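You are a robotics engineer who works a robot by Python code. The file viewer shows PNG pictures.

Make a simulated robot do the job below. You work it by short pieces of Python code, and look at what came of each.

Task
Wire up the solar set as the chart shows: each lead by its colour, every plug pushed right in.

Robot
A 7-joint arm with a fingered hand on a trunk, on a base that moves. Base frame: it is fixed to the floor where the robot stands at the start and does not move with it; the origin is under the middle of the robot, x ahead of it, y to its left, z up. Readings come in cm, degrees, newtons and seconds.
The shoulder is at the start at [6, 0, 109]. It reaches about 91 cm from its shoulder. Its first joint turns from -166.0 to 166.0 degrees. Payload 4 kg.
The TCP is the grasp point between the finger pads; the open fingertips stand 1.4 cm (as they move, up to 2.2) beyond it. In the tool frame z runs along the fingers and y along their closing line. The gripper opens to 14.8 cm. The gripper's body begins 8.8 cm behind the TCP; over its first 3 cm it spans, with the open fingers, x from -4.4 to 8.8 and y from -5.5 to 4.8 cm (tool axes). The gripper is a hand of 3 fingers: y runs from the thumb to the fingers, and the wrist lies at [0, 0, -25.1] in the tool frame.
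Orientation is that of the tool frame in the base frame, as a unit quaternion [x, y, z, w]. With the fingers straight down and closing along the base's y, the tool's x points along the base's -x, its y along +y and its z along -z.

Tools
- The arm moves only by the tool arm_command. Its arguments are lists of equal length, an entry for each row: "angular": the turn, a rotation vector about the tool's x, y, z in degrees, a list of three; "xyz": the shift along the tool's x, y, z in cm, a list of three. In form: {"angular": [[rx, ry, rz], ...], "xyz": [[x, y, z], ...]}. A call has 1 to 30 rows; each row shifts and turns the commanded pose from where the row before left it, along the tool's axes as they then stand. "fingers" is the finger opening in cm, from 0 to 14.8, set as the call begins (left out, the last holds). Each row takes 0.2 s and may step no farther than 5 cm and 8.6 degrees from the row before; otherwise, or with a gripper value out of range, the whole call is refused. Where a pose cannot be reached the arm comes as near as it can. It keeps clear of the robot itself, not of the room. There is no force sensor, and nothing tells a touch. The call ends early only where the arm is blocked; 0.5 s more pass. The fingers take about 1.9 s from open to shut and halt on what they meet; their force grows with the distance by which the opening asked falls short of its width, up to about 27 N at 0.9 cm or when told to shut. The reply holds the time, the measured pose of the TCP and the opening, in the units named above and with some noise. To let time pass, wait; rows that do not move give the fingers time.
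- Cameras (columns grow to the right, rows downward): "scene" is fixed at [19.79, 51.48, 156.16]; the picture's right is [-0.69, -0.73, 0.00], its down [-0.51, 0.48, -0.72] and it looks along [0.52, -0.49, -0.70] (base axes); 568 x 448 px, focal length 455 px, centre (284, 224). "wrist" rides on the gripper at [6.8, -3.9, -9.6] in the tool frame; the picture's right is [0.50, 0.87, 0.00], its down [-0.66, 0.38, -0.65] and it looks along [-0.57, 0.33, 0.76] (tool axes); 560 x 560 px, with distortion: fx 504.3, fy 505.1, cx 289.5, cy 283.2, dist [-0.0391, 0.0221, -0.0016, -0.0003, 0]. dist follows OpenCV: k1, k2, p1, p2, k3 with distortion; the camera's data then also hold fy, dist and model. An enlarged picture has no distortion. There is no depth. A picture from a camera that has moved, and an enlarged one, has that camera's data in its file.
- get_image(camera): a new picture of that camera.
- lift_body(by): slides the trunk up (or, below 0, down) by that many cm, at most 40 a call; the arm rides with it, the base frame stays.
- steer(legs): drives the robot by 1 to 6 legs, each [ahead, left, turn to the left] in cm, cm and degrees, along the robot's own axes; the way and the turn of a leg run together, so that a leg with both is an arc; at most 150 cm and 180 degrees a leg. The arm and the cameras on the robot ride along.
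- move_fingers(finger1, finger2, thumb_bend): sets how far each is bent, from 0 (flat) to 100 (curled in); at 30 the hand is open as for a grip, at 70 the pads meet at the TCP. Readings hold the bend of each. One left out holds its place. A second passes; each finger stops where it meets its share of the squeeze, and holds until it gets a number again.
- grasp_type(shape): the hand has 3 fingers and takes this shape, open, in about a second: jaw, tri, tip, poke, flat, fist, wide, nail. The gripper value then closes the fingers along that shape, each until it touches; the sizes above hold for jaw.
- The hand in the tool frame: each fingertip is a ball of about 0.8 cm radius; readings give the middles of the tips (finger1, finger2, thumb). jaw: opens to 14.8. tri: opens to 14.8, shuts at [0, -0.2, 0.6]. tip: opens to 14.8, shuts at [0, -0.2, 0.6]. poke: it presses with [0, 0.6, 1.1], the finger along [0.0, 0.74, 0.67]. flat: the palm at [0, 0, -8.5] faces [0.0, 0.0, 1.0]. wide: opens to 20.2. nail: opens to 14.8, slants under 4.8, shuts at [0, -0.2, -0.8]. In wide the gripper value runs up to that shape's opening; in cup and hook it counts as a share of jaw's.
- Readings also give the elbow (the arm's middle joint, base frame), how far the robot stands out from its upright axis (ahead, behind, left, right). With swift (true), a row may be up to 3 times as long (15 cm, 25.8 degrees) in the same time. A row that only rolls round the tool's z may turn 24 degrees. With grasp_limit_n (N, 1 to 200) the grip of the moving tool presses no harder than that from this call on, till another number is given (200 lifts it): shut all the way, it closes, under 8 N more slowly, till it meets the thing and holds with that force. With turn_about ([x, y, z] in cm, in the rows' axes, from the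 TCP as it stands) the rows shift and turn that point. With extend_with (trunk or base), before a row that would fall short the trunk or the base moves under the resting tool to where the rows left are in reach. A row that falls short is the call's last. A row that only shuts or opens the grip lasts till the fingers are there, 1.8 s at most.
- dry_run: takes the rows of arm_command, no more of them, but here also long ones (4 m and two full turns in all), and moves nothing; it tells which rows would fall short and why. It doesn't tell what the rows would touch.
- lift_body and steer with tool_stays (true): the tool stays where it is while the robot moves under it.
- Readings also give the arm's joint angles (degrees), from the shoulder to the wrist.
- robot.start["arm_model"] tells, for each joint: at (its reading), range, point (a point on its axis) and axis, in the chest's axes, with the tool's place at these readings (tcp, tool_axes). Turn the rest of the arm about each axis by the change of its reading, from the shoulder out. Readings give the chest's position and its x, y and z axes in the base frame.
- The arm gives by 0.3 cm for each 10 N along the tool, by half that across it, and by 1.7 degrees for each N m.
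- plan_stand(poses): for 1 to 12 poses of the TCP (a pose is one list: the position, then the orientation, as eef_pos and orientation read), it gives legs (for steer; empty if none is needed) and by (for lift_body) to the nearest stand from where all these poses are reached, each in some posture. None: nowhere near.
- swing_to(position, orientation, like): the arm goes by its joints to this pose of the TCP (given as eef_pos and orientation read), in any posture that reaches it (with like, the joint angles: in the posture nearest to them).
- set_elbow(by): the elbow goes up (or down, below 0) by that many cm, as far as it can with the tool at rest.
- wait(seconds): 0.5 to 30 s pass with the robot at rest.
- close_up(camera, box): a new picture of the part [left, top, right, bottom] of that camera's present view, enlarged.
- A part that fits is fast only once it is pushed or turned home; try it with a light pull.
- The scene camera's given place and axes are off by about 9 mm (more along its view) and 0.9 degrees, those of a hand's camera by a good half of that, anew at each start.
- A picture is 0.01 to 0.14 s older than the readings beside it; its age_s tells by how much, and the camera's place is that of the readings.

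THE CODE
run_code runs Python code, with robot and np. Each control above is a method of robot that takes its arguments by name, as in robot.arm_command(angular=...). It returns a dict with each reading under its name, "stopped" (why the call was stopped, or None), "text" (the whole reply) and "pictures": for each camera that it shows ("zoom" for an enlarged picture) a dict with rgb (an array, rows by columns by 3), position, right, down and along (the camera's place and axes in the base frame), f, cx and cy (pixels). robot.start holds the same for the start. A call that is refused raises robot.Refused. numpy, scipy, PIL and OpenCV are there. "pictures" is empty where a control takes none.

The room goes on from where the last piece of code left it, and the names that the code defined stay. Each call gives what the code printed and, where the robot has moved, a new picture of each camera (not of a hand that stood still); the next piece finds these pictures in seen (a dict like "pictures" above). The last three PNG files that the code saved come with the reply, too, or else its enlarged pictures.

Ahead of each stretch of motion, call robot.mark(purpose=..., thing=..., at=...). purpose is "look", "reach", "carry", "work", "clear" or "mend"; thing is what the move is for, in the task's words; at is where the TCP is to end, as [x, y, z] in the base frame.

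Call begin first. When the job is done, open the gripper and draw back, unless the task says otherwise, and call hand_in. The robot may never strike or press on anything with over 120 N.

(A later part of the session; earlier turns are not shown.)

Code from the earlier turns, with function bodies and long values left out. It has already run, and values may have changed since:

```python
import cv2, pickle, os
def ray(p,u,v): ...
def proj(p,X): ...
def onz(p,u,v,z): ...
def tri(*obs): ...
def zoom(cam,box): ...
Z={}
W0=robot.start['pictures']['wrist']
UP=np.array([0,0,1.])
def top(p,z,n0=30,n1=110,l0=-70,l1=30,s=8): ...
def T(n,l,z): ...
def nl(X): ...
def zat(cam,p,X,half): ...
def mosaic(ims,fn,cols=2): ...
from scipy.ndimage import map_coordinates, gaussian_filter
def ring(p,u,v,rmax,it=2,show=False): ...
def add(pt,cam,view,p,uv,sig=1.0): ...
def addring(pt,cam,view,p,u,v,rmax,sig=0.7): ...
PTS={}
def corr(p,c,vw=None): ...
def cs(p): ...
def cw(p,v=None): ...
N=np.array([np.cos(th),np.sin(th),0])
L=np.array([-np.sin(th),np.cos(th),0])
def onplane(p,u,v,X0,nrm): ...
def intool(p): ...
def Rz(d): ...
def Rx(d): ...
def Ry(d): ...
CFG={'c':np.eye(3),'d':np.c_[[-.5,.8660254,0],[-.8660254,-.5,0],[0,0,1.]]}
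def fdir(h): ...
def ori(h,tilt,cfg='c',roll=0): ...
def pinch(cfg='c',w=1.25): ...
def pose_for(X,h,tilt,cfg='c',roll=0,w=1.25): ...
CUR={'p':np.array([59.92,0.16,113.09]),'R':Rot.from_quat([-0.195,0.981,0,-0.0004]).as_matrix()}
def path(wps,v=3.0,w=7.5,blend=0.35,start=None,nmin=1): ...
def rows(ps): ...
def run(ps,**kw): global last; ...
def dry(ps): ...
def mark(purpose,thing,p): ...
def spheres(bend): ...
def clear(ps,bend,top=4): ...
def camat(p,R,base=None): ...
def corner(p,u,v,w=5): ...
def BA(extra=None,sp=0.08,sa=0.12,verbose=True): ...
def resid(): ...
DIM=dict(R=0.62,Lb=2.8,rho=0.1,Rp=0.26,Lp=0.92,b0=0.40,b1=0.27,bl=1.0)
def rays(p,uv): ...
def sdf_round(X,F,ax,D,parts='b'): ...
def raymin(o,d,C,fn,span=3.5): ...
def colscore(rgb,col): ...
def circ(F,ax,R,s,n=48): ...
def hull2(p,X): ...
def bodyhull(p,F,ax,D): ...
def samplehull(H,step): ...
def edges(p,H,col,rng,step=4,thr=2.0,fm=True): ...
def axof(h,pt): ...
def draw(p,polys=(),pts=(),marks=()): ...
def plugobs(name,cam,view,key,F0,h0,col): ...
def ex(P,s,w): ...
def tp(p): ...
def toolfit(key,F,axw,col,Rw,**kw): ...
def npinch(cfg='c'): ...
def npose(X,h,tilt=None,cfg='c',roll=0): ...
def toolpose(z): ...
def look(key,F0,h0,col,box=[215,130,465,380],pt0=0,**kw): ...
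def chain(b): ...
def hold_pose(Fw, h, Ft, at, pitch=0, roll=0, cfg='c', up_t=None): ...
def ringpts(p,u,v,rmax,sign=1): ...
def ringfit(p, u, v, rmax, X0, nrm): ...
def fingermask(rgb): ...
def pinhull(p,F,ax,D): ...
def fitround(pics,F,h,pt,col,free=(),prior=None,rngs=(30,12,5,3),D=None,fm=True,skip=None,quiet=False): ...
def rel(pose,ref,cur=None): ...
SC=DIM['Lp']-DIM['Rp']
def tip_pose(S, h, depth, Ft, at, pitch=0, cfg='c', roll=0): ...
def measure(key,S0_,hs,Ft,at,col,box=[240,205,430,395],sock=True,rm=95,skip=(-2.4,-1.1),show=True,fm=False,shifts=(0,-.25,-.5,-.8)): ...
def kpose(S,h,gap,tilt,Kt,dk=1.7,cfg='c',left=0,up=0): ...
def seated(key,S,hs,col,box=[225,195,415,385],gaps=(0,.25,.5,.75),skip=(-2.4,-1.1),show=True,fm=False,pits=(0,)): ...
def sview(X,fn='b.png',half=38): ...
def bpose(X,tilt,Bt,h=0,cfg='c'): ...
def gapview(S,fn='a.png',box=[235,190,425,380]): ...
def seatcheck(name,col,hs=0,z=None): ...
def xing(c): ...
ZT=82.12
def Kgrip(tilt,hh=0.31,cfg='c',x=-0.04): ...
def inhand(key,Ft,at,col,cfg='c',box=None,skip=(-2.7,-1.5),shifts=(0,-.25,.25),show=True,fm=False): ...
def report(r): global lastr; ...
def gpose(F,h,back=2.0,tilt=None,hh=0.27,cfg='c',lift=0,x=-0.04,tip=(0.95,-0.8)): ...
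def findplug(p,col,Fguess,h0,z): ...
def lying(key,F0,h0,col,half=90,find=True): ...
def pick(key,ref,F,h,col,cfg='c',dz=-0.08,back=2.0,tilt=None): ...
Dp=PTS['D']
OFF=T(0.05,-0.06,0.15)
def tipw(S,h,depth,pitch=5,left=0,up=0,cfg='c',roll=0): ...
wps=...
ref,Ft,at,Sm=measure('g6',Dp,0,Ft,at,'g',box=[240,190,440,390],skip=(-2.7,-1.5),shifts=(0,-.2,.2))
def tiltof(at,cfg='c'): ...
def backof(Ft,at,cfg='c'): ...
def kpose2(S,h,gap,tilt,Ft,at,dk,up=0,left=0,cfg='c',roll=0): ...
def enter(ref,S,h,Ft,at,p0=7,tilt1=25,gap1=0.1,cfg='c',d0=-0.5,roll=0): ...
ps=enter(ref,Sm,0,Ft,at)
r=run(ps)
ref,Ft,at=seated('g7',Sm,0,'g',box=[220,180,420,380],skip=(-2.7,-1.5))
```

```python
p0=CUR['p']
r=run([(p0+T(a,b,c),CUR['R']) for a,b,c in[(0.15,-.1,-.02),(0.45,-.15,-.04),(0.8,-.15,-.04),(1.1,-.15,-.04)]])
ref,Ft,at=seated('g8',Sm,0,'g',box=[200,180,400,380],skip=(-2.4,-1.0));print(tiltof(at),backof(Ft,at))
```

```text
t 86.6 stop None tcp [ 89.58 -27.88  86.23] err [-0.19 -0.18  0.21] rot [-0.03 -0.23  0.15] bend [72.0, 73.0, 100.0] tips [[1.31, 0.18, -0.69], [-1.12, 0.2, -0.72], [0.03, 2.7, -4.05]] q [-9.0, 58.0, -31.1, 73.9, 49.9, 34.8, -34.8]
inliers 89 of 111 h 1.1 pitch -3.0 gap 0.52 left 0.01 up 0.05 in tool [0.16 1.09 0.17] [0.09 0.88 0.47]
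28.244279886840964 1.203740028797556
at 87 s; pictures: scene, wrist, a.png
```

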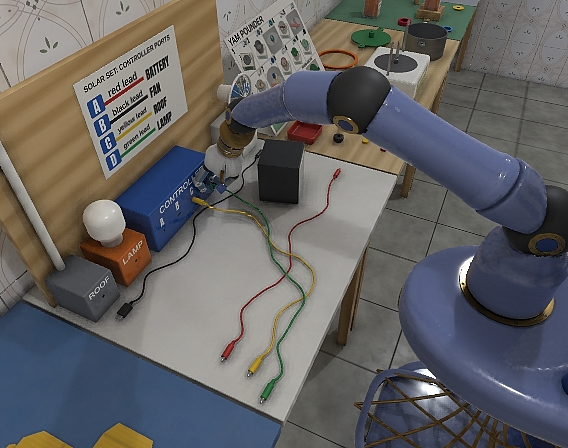

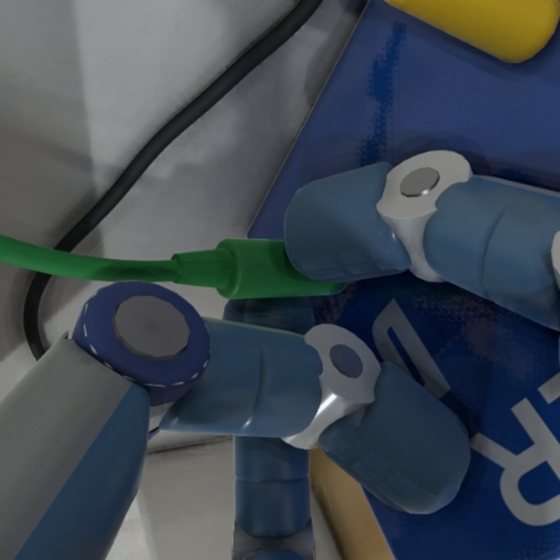

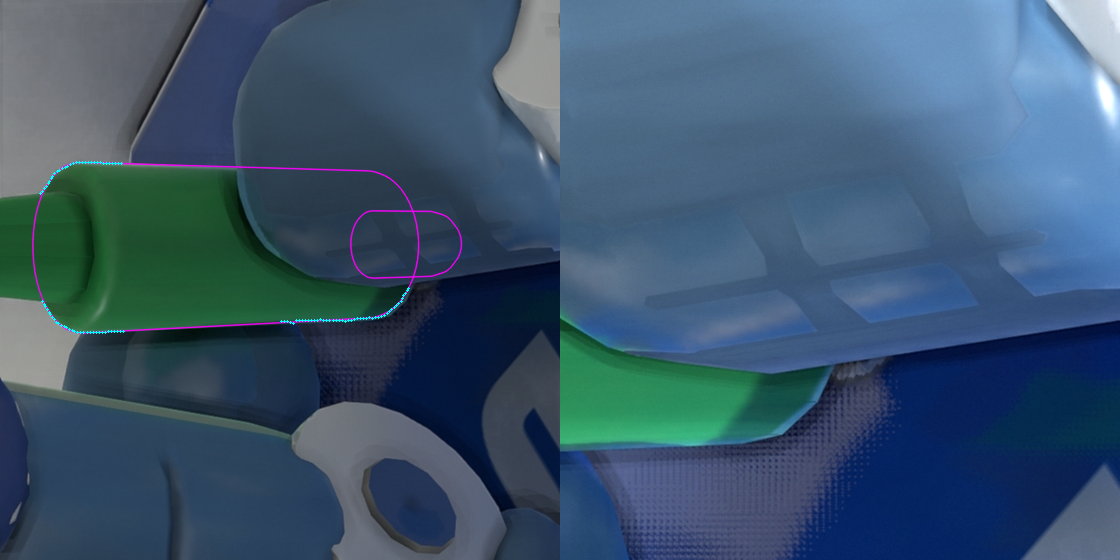

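```python
def pair(cfg): return dict(finger1=100,finger2=100) if cfg=='c' else dict(finger2=100,thumb_bend=100)
def ballmid(cfg='c',x=None):
    tips=np.array(lastr['fingertips']);B=CFG[cfg].T@(tips[[0,1]] if cfg=='c' else tips[[1,2]]).mean(0)
    if x is not None: B[0]=x
    return CFG[cfg]@B
def regrip(ref,S,h,Ft,at,cfg='c',Lb=2.82,behind=0.5,hend=0.0):
    Pw,Rw=ref;f=fdir(h);Fw=Pw+Rw@Ft;gap=(S-Fw)@f;Bt=ballmid(cfg);Kt=Ft-at*((Ft-Bt)@at);xv=CFG[cfg][:,0];Bt=Bt+xv*((Kt-Bt)@xv)
    B0=Pw+Rw@Bt;s0=(S-B0)@f;u0=B0[2]-S[2];s1=gap+Lb+behind;lat=np.cross(UP,f)*((Fw-S)@np.cross(UP,f));print('s0 %.2f u0 %.2f s1 %.2f'%(s0,u0,s1))
    cur=(CUR['p'],CUR['R'])
    run([(CUR['p']-f*0.25,CUR['R'])],grasp_limit_n=2)
    report(robot.move_fingers(**pair(cfg)))
    way=[(s0+(s1-s0)*k,u) for k,u in[(.3,max(u0,.45)),(.6,.47),(.88,.4),(1,.2),(1,hend)]]
    run([rel((S-f*s+lat+UP*u-Rw@Bt,Rw),ref,cur) for s,u in way],grasp_limit_n=22)
    report(robot.move_fingers(**pair(cfg)))
    return cur
cur=regrip(ref,Sm,0,Ft,at)
Z['g9']=gapview(Sm);Z['sg9']=sview(Dp-N)
Pw,Rw=toolpose(Z['g9']);print(nl(Pw+Rw@ballmid()-Sm))
```

```text
s0 1.71 u0 0.46 s1 3.84
t 87.4 stop None tcp [ 89.59 -27.85  86.26] err [ 0.07 -0.15  0.24] rot [ 0.1  -0.02  0.18] bend [72.0, 73.0, 100.0] tips [[1.31, 0.18, -0.69], [-1.12, 0.2, -0.72], [-0.05, 2.74, -4.26]] q [-9.0, 57.9, -31.1, 74.1, 49.9, 34.8, -34.8]
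t 88.3 stop None tcp [ 89.57 -27.86  86.25] err [ 0.05 -0.16  0.23] rot [ 0.2  -0.12  0.04] bend [72.0, 73.0, 100.0] tips [[1.31, 0.18, -0.69], [-1.12, 0.2, -0.72], [-0.05, 2.74, -4.26]] q [-9.0, 57.9, -31.2, 74.0, 49.8, 34.9, -34.7]
t 89.5 stop None tcp [ 87.65 -27.69  85.92] err [ 0.01 -0.03  0.35] rot [ 0.2  -0.12  0.04] bend [72.0, 73.0, 100.0] tips [[1.37, 0.35, -0.61], [-1.16, 0.3, -0.83], [-0.07, 2.79, -4.04]] q [-9.0, 55.2, -29.4, 79.8, 50.7, 31.7, -37.7]
t 90.4 stop None tcp [ 87.68 -27.65  85.85] err [0.04 0.01 0.28] rot [ 0.2  -0.12  0.04] bend [71.0, 72.0, 100.0] tips [[1.16, 0.42, -0.29], [-1.09, 0.16, -0.5], [-0.03, 2.81, -4.01]] q [-9.0, 55.2, -29.4, 79.9, 50.7, 31.6, -37.8]
[-3.48 -0.03 -0.17]
at 90 s; pictures: scene, wrist, a.png, b.png
```

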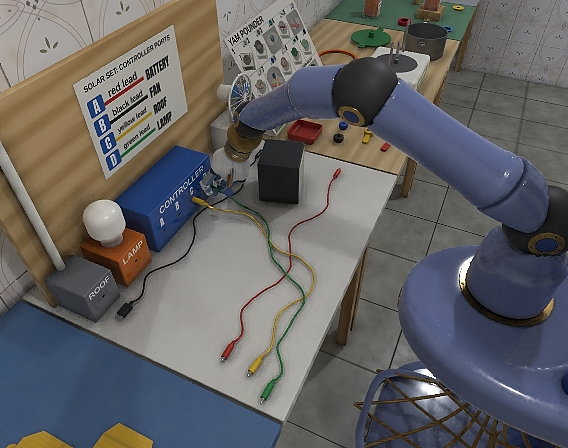

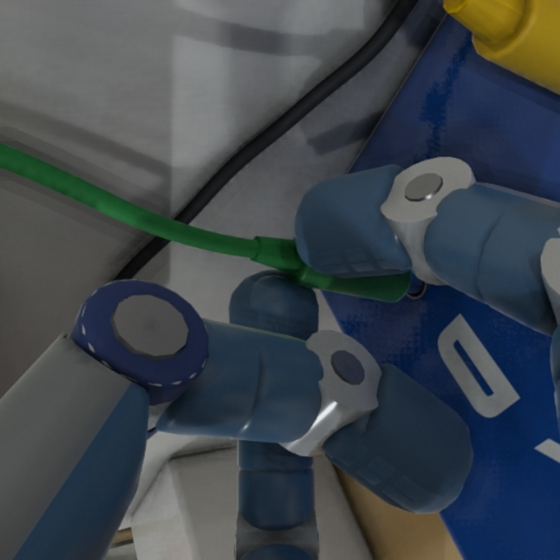

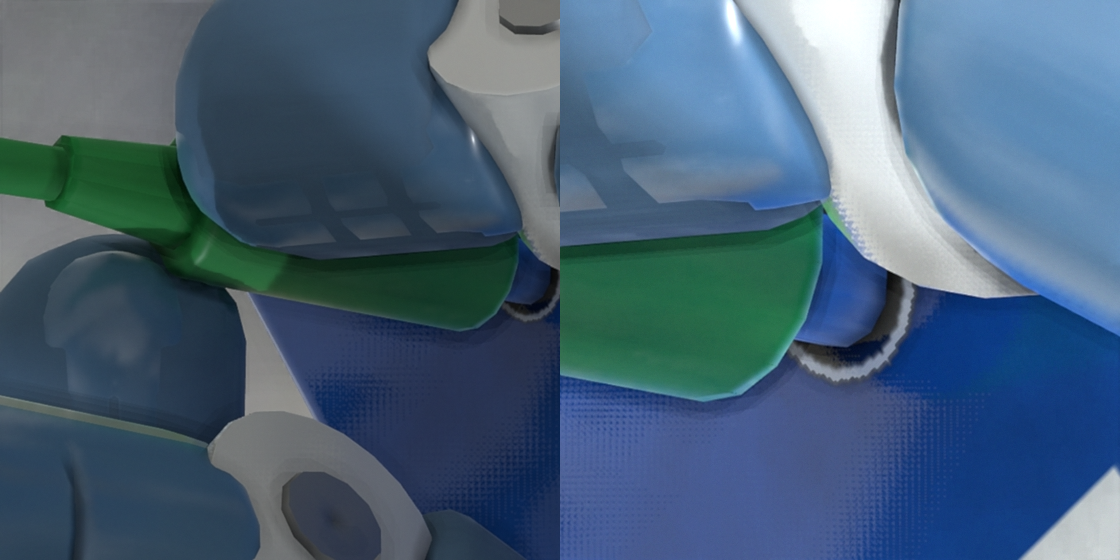

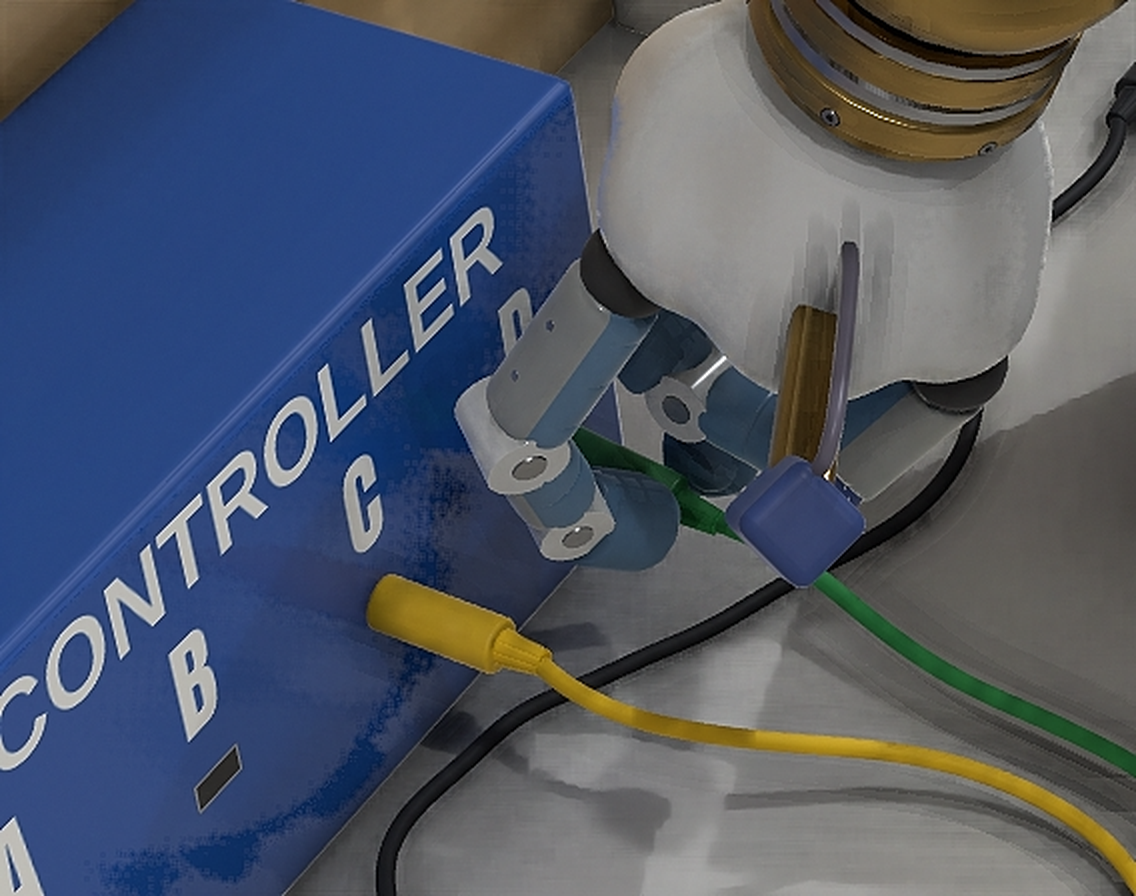

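```python
p0=CUR['p']
r=run([(p0+T(a,b,c),CUR['R']) for a,b,c in[(0.1,0,.15),(0.22,0,.32),(0.45,0,.42),(0.75,0,.44),(1.05,0,.44)]])
ref,Ft,at=seated('g10',Sm,0,'g',box=[225,180,425,380],skip=(-2.7,-1.6));print(tiltof(at),backof(Ft,at))
```

```text
t 91.8 stop None tcp [ 88.57 -27.79  86.17] err [-0.11 -0.13  0.16] rot [ 0.19  0.15 -0.06] bend [72.0, 73.0, 100.0] tips [[1.22, -0.06, -0.47], [-1.02, 0.11, -0.6], [0.08, 2.88, -3.85]] q [-9.0, 56.4, -30.3, 77.0, 49.7, 33.6, -35.8]
inliers 95 of 118 h -1.1 pitch 3.5 gap 0.53 left -0.02 up -0.07 in tool [0.28 1.99 0.57] [0.06 0.93 0.36]
21.423197610355242 2.242792757400412
at 92 s; pictures: scene, wrist, a.png
```

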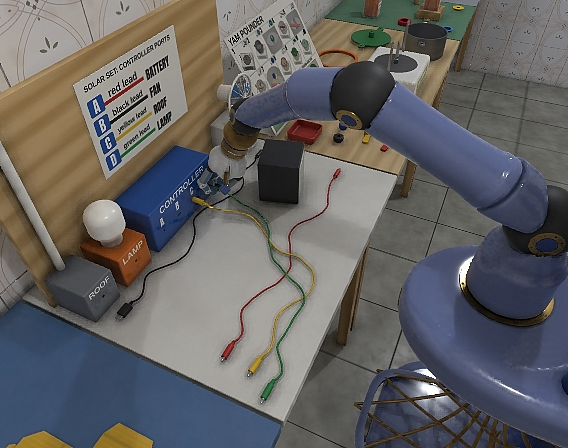

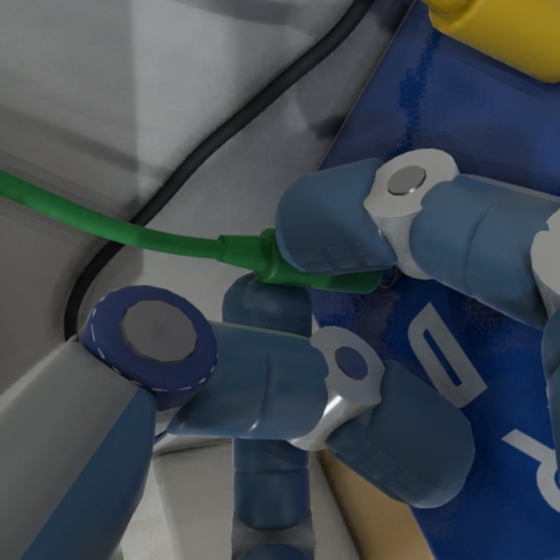

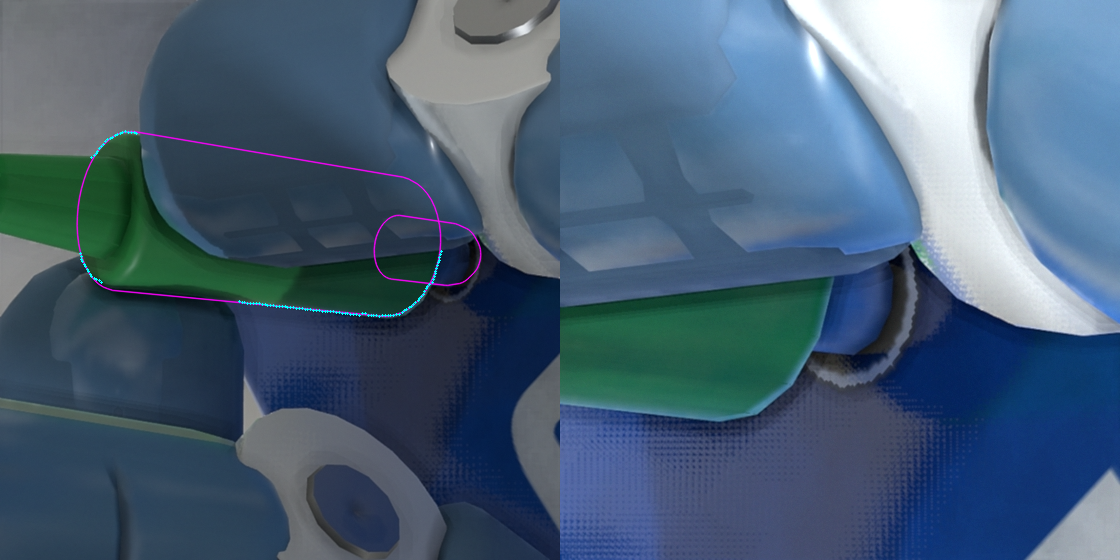

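```python
r=run([(CUR['p']+T(0,-0.04,.27),CUR['R'])],grasp_limit_n=30)
r=robot.move_fingers(finger1=100,finger2=100);report(r)
ref,Ft,at=seated('g11',Sm,0,'g',box=[225,180,425,380],skip=(-2.7,-1.6));print(tiltof(at),backof(Ft,at))
```

```text
t 92.5 stop None tcp [ 88.57 -27.72  86.46] err [-0.11 -0.01  0.18] rot [ 0.19  0.15 -0.06] bend [72.0, 73.0, 100.0] tips [[1.22, -0.11, -0.42], [-1.02, 0.11, -0.6], [0.01, 2.82, -3.77]] q [-9.1, 56.2, -30.4, 76.9, 49.6, 33.8, -35.6]
t 93.4 stop None tcp [ 88.75 -27.8   86.51] err [ 0.07 -0.1   0.23] rot [ 0.16 -0.01 -0.07] bend [72.0, 73.0, 100.0] tips [[1.07, -0.17, -0.28], [-1.0, 0.04, -0.43], [0.01, 2.82, -3.77]] q [-9.1, 56.2, -30.4, 76.8, 49.6, 33.7, -35.5]
inliers 94 of 112 h 0.9 pitch 4.5 gap 0.41 left -0.11 up -0.04 in tool [0.15 1.84 0.86] [0.09 0.93 0.35]
20.61349584203499 2.2095079460772116
at 93 s; pictures: scene, wrist, a.png
```

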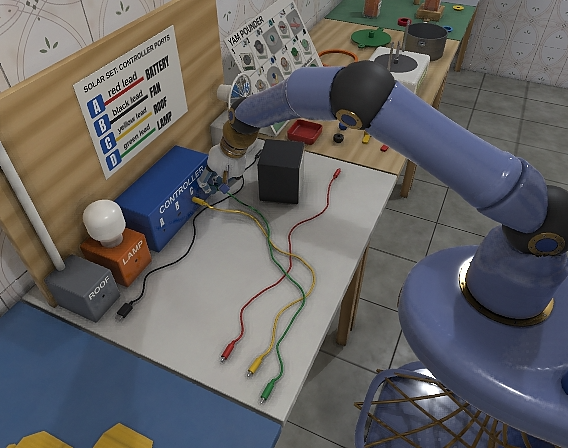

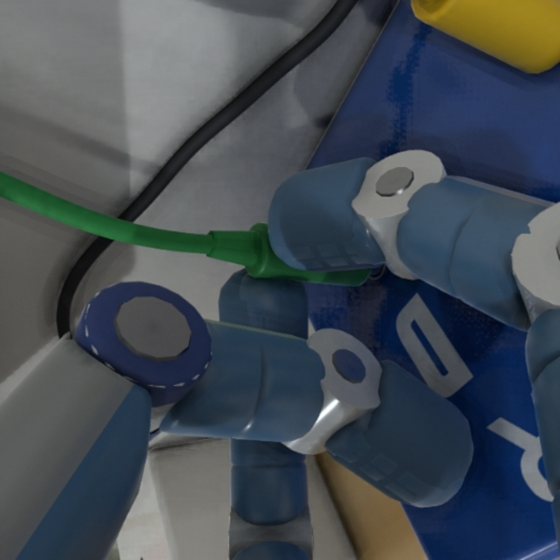

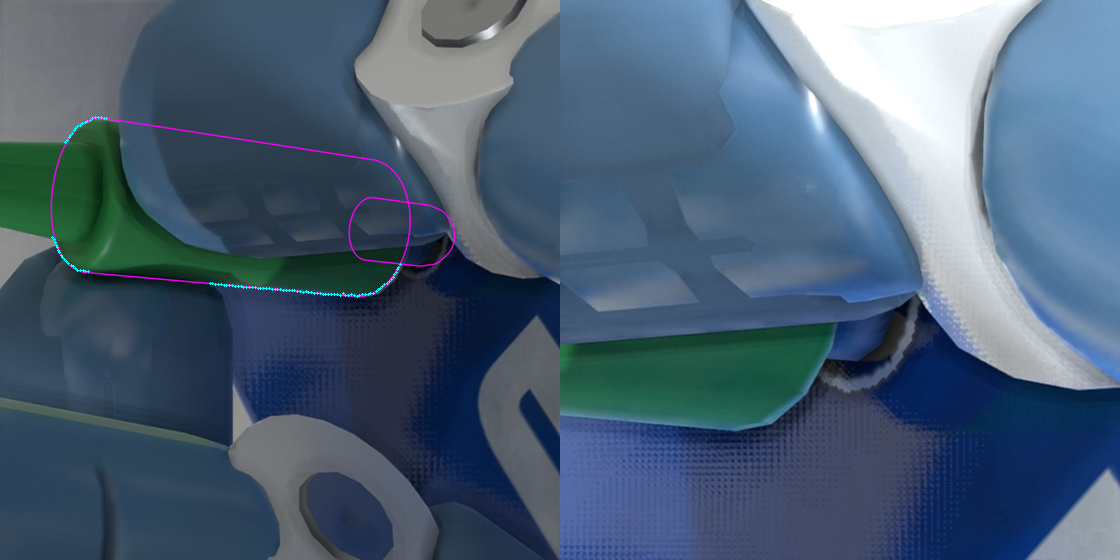

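```python
def ringarc(zc,S,hs,rng=0.35):
    q=cw(zc);f=fdir(hs);lf=np.cross(UP,f);g=gaussian_filter(zc['rgb'].astype(float).min(2),1.0)
    xs=np.arange(-0.9,0.9,0.006);X=S+xs[None,:,None]*lf+xs[:,None,None]*UP;uv=proj(q,X).astype(np.float32);I=cv2.remap(g.astype(np.float32),uv[...,0],uv[...,1],cv2.INTER_LINEAR,borderMode=cv2.BORDER_REPLICATE)
    an=np.linspace(0,6.283,90,endpoint=False);c=np.arange(-rng,rng,0.012);best=(-1,)
    A,B=np.meshgrid(c,c)
    def samp(r_): return map_coordinates(I,[(B[...,None]+r_*np.sin(an)+.9)/.006,(A[...,None]+r_*np.cos(an)+.9)/.006],order=1)
    m=samp(.355);s=np.clip(np.minimum(m-samp(.30),m-samp(.42)),0,20).sum(-1);k=np.unravel_index(s.argmax(),s.shape)
    return S+A[k]*lf+B[k]*UP,s.max()/20
def seated(key,S,hs,col,box=[225,180,425,380],gaps=(0,.25,.5,.75),skip=(-2.7,-1.5),show=True,fm=False,pits=(0,),cfg='c'):
    Z[key]=zoom('wrist',box);p=cw(Z[key]);Pw,Rw=toolpose(Z[key]);best=None;f=fdir(hs)
    for g in gaps:
      for p0 in pits:
        try: F,h,pt,D,Es=fitround([p],S-f*g,hs,p0,col,rngs=(22,10,5,3),skip=skip,fm=fm,quiet=True,prior=lambda x:[(x[:3]-S+f*g)@p['along']/.3])
        except Exception as e: continue
        if len(Es[0])<10: continue
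        o,d=rays(p,Es[0]);e,t=raymin(o,d,F,lambda X:sdf_round(X,F,axof(h,pt),DIM));sc=(np.abs(e/t*p['f'])<0.8).sum()
        if best is None or sc>best[0]: best=(sc,F,h,pt,Es)
    sc,F,h,pt,Es=best;ax=axof(h,pt);Ft,at=Rw.T@(F-Pw),Rw.T@ax;d=F-S;lf=np.cross(UP,f)
    zc=zat('wrist',dict(W0,position=p['position'],right=p['right'],down=p['down'],along=p['along']),S,47);Z[key+'c']=zc;q=cw(zc)
    Sr,n=ringarc(zc,S,hs);dr=Sr-q['position'];dr/=np.linalg.norm(dr);sg=np.linalg.lstsq(np.c_[ax,-dr],q['position']-F,rcond=None)[0]
    b=CFG[cfg].T@at;dd=CFG[cfg].T@(Ft-ballmid(cfg))
    print('inl',sc,'of',len(Es[0]),'h %.1f pitch %.1f'%(h-hs,pt),'gap %.2f left %.2f up %.2f'%(-d@f,d@lf,d[2]),'| ring gap %.2f (arc %d)'%(sg[0],n),'| tilt %.1f below %.2f back %.2f'%(tiltof(at,cfg),dd[2]*b[1]-dd[1]*b[2],dd@b))
    if show: mosaic([draw(p,[bodyhull(p,F,ax,DIM),pinhull(p,F,ax,DIM)],Es),draw({'rgb':np.clip(zc['rgb']*1.6,0,255).astype(np.uint8)},[hull2(q,circ(Sr,f,0.43,0))])],'a.png')
    return (Pw,Rw),Ft,at
ref,Ft,at=seated('g11',Sm,0,'g',show=False)
p0=CUR['p']
r=run([(p0+T(a,b,c),CUR['R']) for a,b,c in[(0.1,0,.15),(0.3,0,.25),(0.55,0,.25),(0.8,0,.25)]])
ref,Ft,at=seated('g12',Sm,0,'g',box=[200,170,400,370],skip=(-2.4,-1.2))
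```

```text
inl 94 of 108 h 1.0 pitch 4.7 gap 0.40 left -0.12 up -0.05 | ring gap 0.54 (arc 28) | tilt 20.4 below 0.48 back 2.22
t 94.5 stop None tcp [ 89.14 -27.79  86.63] err [-0.34 -0.09  0.1 ] rot [0.25 0.21 0.12] bend [74.0, 73.0, 100.0] tips [[1.09, -0.45, -0.42], [-1.09, -0.33, -0.62], [0.0, 2.9, -3.76]] q [-9.0, 57.1, -31.0, 74.6, 48.8, 35.2, -34.2]
inl 90 of 117 h 3.5 pitch -0.6 gap 0.42 left -0.02 up -0.01 | ring gap 0.35 (arc 11) | tilt 25.4 below 0.43 back 2.17
at 95 s; pictures: scene, wrist, a.png
```

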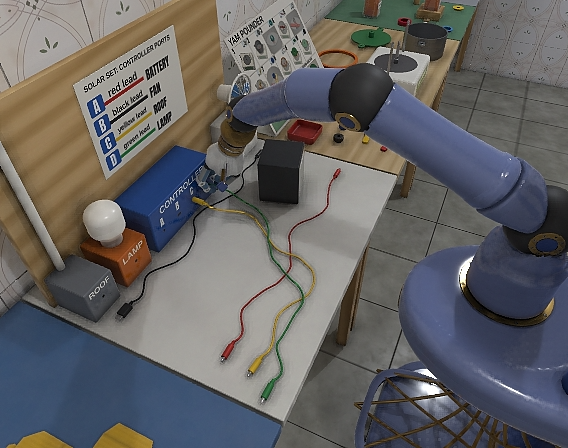

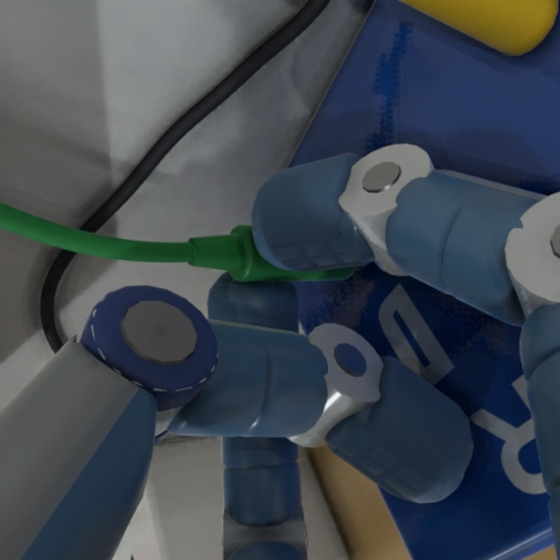

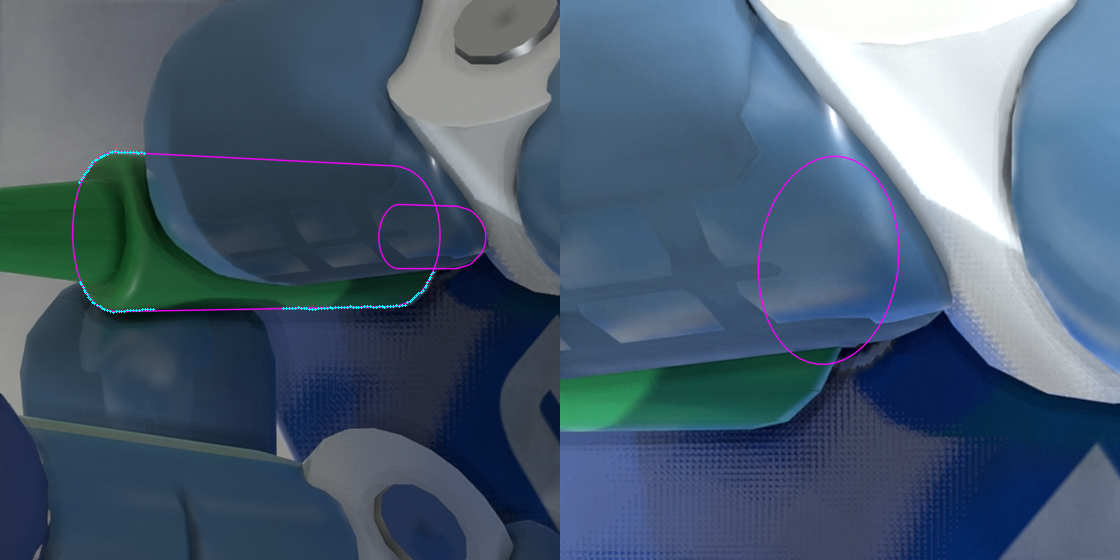

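```python
p0=CUR['p']
r=run([(p0+T(a,b,c),CUR['R']) for a,b,c in[(0.1,.12,0),(0.35,.14,0),(0.6,.14,0)]])
ref,Ft,at=seated('g13',Sm,0,'g',box=[200,170,400,370],skip=(-2.4,-1.2));Z['sg13']=sview(Dp-N)
```

```text
t 95.6 stop None tcp [ 89.76 -27.72  86.66] err [-0.32 -0.15  0.13] rot [0.25 0.21 0.12] bend [74.0, 73.0, 99.0] tips [[1.06, -0.69, -0.55], [-1.03, -0.4, -0.53], [0.06, 2.48, -4.43]] q [-9.0, 58.2, -31.3, 72.7, 48.4, 36.0, -33.0]
inl 107 of 119 h 1.5 pitch -1.0 gap 0.41 left -0.02 up 0.07 | ring gap 0.48 (arc 15) | tilt 25.8 below 0.33 back 1.81
at 96 s; pictures: scene, wrist, a.png, b.png
```

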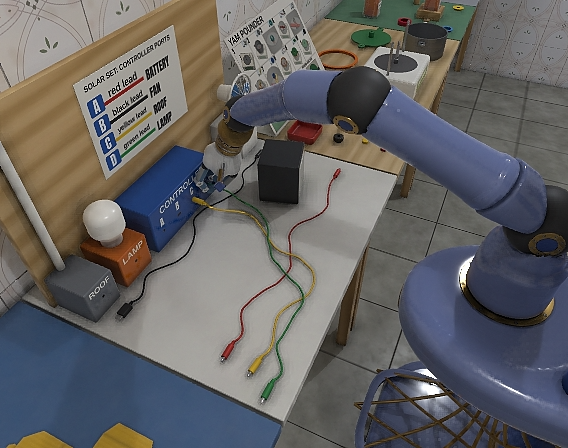

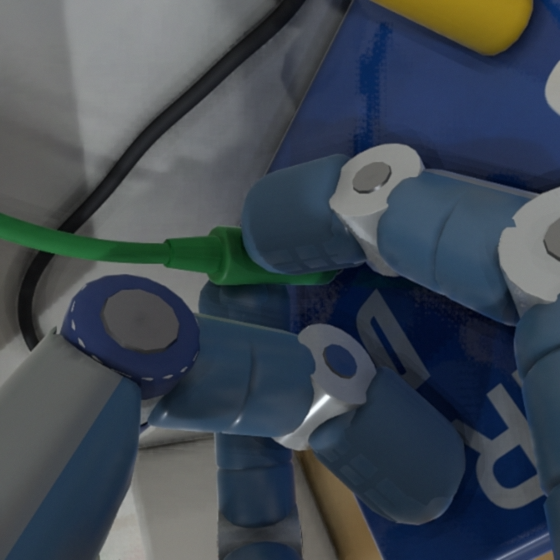

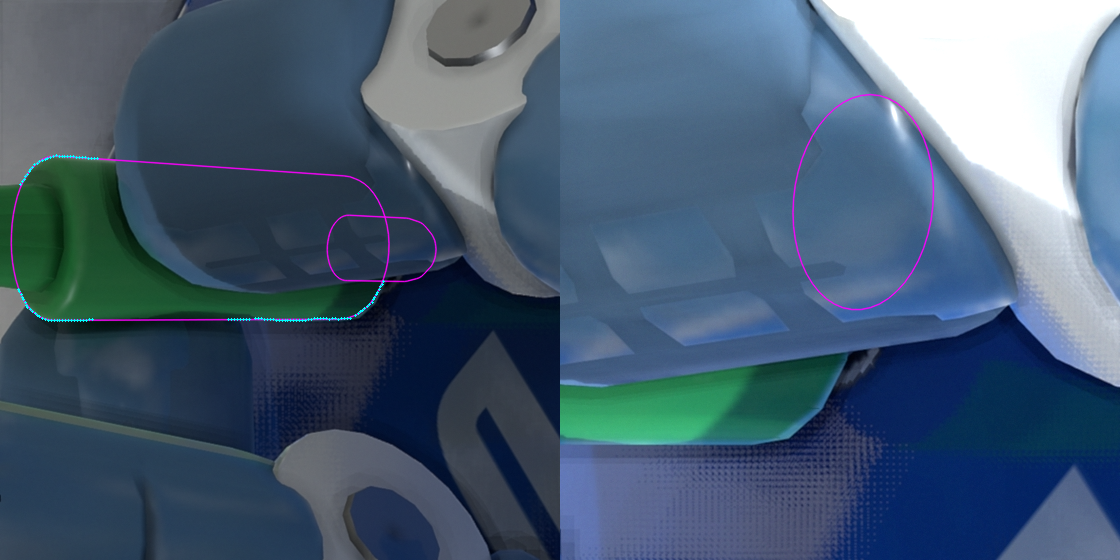

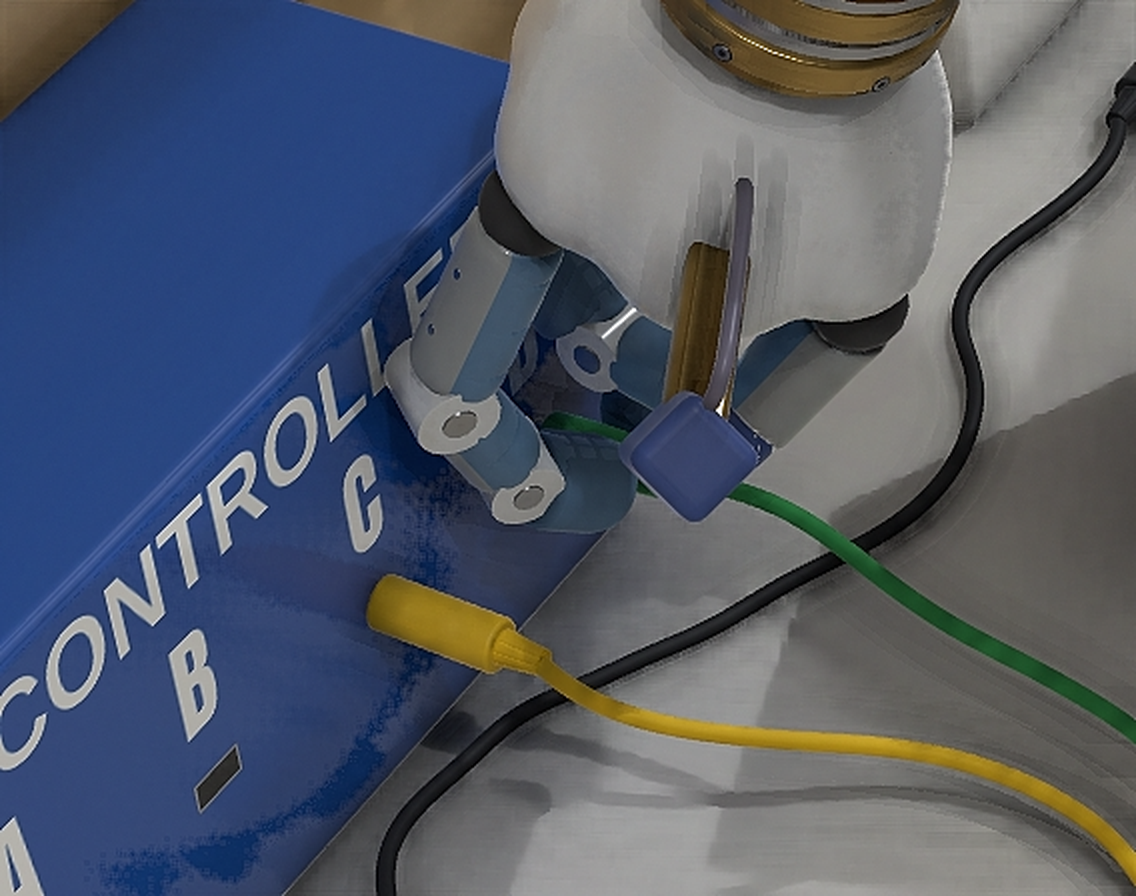

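```python
def regrip(ref,S,h,cfg='c',s1=3.95,hend=-0.05,hslide=0.68,tip=(0.2,-0.62),xv=0.05,left=0):
    # S: socket in the frame of ref; works on the commanded pose, with the free-air offset OFF
    f=fdir(h);R=CUR['R'];Bt=CFG[cfg]@np.array([xv,*tip]);B0=CUR['p']+OFF+R@Bt;s0=(S-B0)@f;lf=np.cross(UP,f);lat=(B0-S)@lf+left;u0=B0[2]-S[2]
    print('cmd ball s0 %.2f u0 %.2f lat %.2f'%(s0,u0,lat))
    run([(CUR['p']-f*0.1,R)],grasp_limit_n=2)
    report(robot.move_fingers(**pair(cfg)))
    way=[(s0+0.5,max(u0,hslide-.1)),(s0+1.0,hslide),(s0+1.0+(s1-s0-1)*.5,hslide),(s1-.1,hslide-.1),(s1,.25),(s1,hend)]
    run([(S-f*s+lf*lat+UP*u-R@Bt-OFF,R) for s,u in way],grasp_limit_n=22)
OFF=T(0.05,-0.08,0.17)
regrip(ref,Dp,0)
Z['g14']=gapview(Sm);Pw,Rw=toolpose(Z['g14']);print(nl(Pw+Rw@ballmid()-Sm))
```

```text
cmd ball s0 1.07 u0 0.73 lat -0.09
t 96.3 stop None tcp [ 89.72 -27.66  86.8 ] err [-0.26 -0.1   0.27] rot [ 0.02  0.17 -0.  ] bend [75.0, 74.0, 100.0] tips [[1.06, -0.69, -0.55], [-1.27, -0.52, -0.65], [0.0, 2.56, -4.53]] q [-8.9, 58.1, -31.3, 72.6, 48.4, 36.0, -33.1]
t 97.2 stop None tcp [ 89.77 -27.67  86.82] err [-0.22 -0.11  0.29] rot [0.08 0.07 0.01] bend [75.0, 74.0, 100.0] tips [[1.01, -0.78, -0.64], [-1.27, -0.52, -0.65], [0.01, 2.47, -4.49]] q [-8.9, 58.1, -31.2, 72.6, 48.5, 35.9, -33.1]
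t 98.9 stop None tcp [ 87.38 -27.58  86.12] err [ 0.17 -0.01  0.37] rot [-0.05  0.02  0.15] bend [76.0, 75.0, 100.0] tips [[0.67, -0.67, -0.65], [-0.79, -0.44, -0.61], [0.02, 2.83, -4.01]] q [-9.1, 54.2, -28.8, 81.2, 49.7, 30.8, -37.5]
[-4.72  0.08 -0.22]
at 99 s; pictures: scene, wrist, a.png
```

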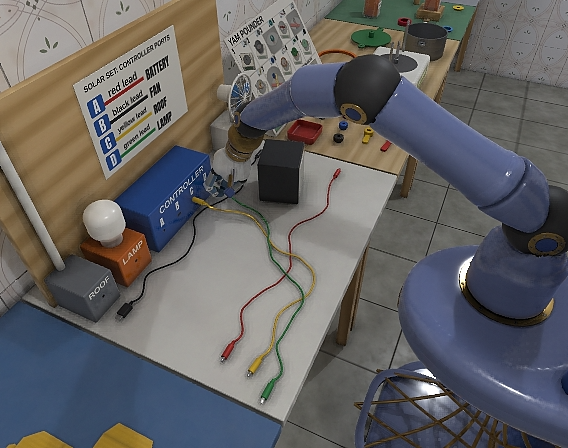

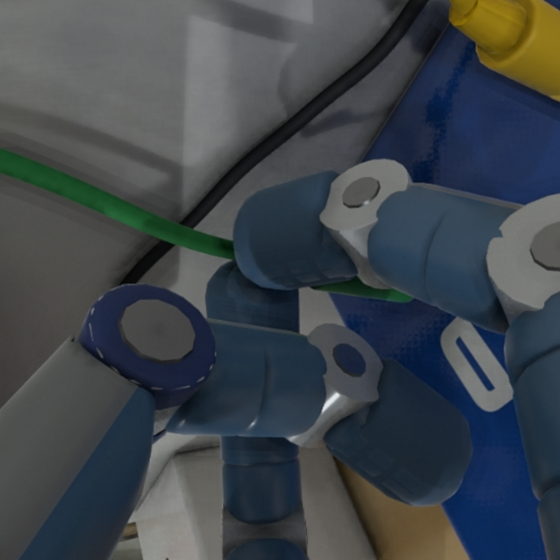

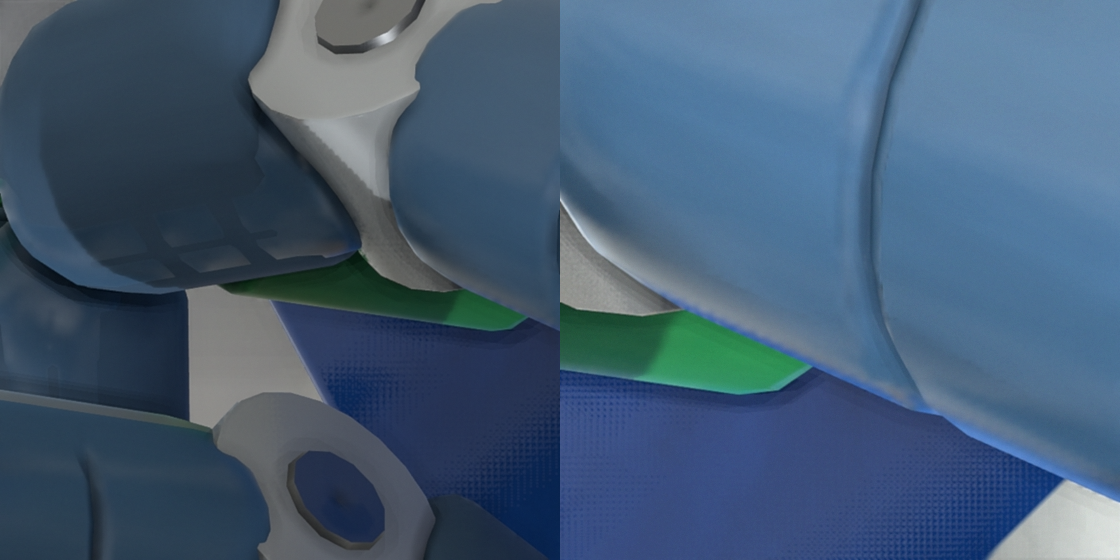

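```python
Z['sg14']=sview(Dp-N*3)
z=zoom('wrist',[170,200,330,360]);mosaic([np.clip(z['rgb']*1.7,0,255).astype(np.uint8)],'a.png',1)
```

```text
at 99 s; pictures: b.png, a.png
```

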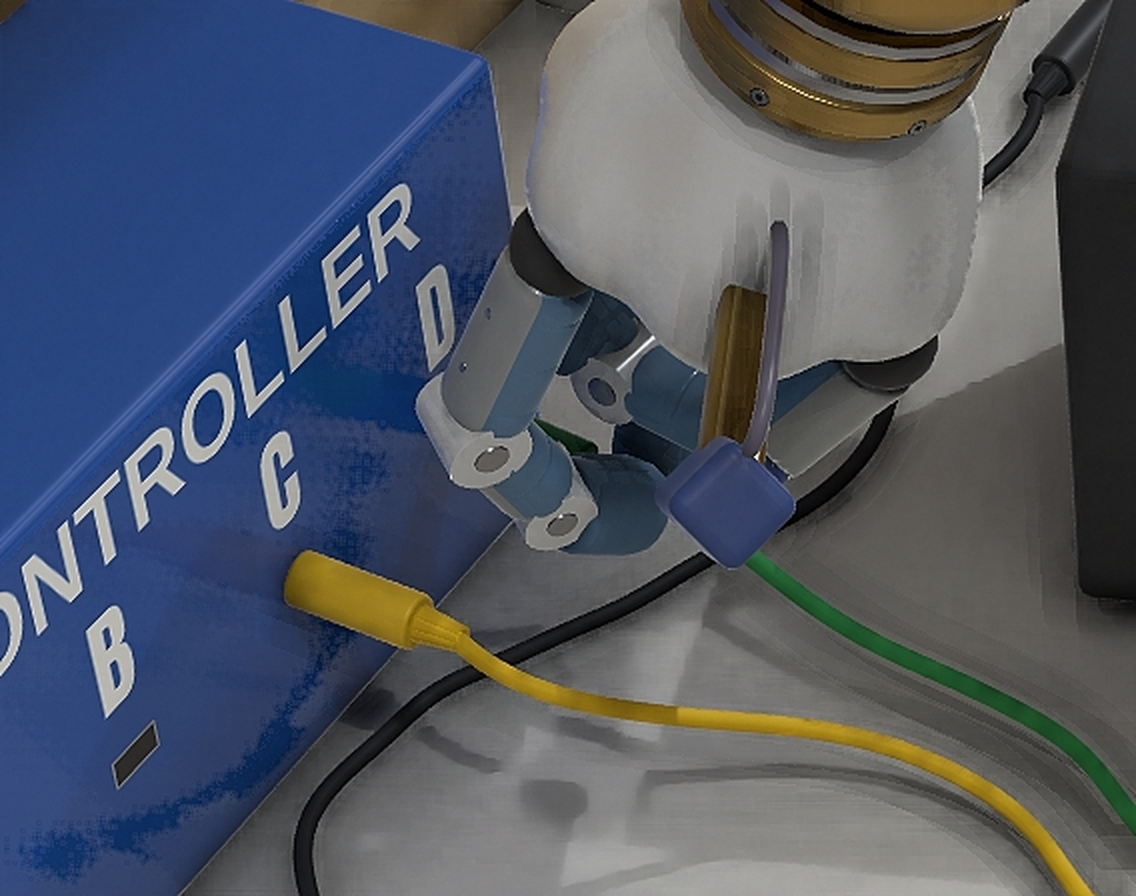

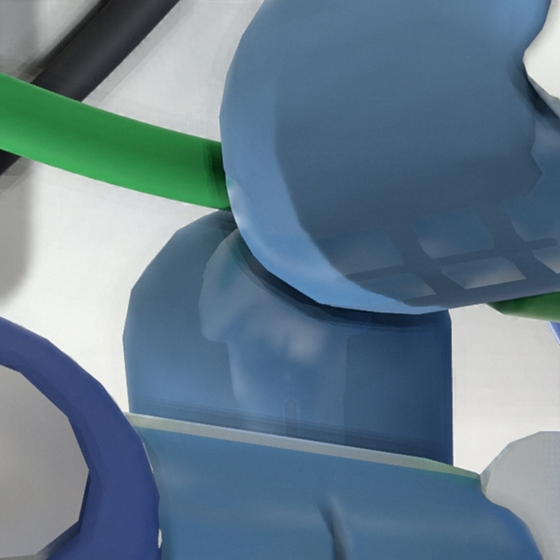

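```python
mark('mend','green lead plug: fingers beside its sleeve',CUR['p'])
r=run([(CUR['p']+T(-.3,0,.45),CUR['R']),(CUR['p']+T(-.6,0,.8),CUR['R'])],grasp_limit_n=12)
r=robot.move_fingers(finger1=62,finger2=62);report(r)
ref,Ft,at=seated('g15',Sm,0,'g',box=[270,170,490,390],skip=None,pits=(4,),gaps=(.4,.1))
```

```text
t 99.8 stop None tcp [ 86.59 -27.6   86.73] err [-0.02 -0.04  0.18] rot [-0.15 -0.04  0.13] bend [75.0, 75.0, 100.0] tips [[0.71, -0.61, -0.51], [-0.67, -0.38, -0.77], [-0.04, 2.66, -4.1]] q [-9.5, 52.5, -28.8, 83.2, 49.5, 30.4, -38.0]
t 101.1 stop None tcp [ 86.59 -27.61  86.72] err [-0.01 -0.05  0.17] rot [-0.2   0.05  0.11] bend [63.0, 63.0, 100.0] tips [[1.92, 1.07, 0.51], [-1.84, 1.1, 0.53], [-0.01, 2.61, -4.16]] q [-9.5, 52.5, -28.8, 83.2, 49.5, 30.5, -37.9]
inl 163 of 180 h -1.1 pitch 5.5 gap 0.38 left -0.04 up -0.04 | ring gap 0.46 (arc 36) | tilt 19.4 below 0.52 back 2.92
at 101 s; pictures: scene, wrist, a.png
```

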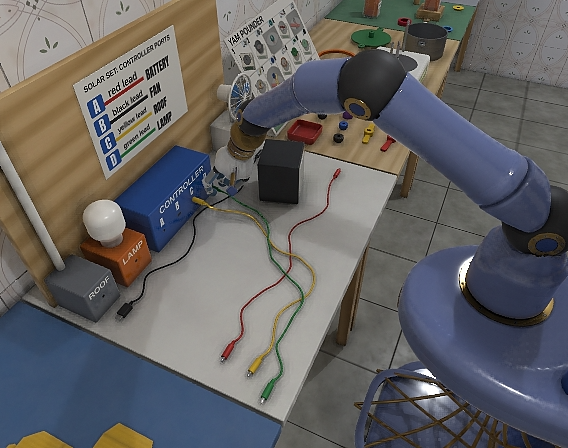

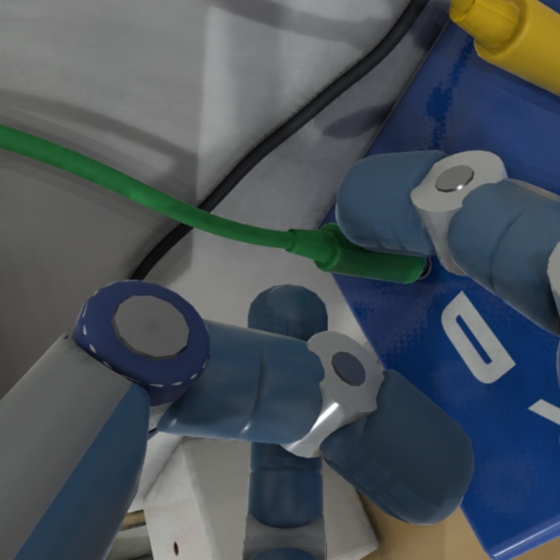

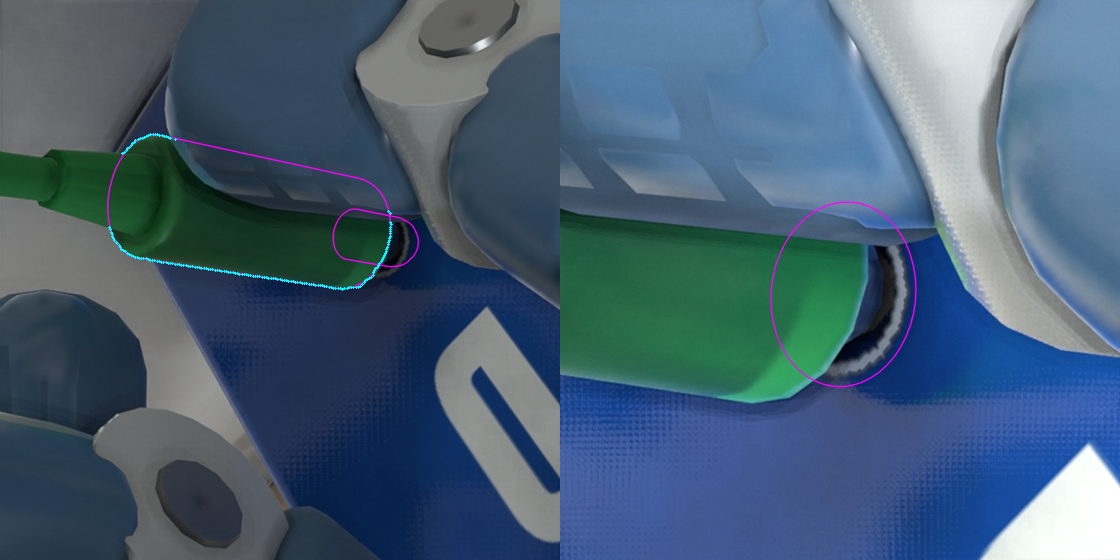

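```python
Pw,Rw=ref;Fw=Pw+Rw@Ft;aw=Rw@at;X=Fw-aw*3.37;R=ori(0,25);Ct=np.array([0.03,0.65,0.2]);print(nl(X-Sm))
mark('work','green lead plug home in port D',Dp-N*3.3)
r=run(path([rel((X-R@Ct,R),ref)],v=0.5,w=2.5))
r=robot.move_fingers(finger1=100,finger2=100);report(r)
Z['g16']=gapview(Sm,box=[250,160,470,380]);ref=toolpose(Z['g16']);print(nl(ref[0]+ref[1]@ballmid()-Sm))
```

```text
[-3.73  0.03 -0.37]
t 102.1 stop None tcp [ 86.86 -27.74  86.14] err [ 0.12 -0.1   0.26] rot [ 0.24 -0.22 -0.12] bend [62.0, 62.0, 100.0] tips [[1.97, 1.08, 0.57], [-2.0, 1.07, 0.57], [0.04, 2.82, -3.74]] q [-7.1, 52.8, -26.2, 82.8, 49.5, 29.7, -43.3]
t 103.4 stop None tcp [ 86.97 -27.7   86.07] err [ 0.23 -0.07  0.19] rot [ 0.24 -0.22 -0.12] bend [71.0, 71.0, 100.0] tips [[0.92, 0.35, 0.1], [-0.9, 0.35, 0.1], [0.04, 2.76, -3.87]] q [-7.2, 52.9, -26.2, 82.6, 49.5, 29.8, -43.2]
[-3.84 -0.05 -0.36]
at 103 s; pictures: scene, wrist, a.png
```

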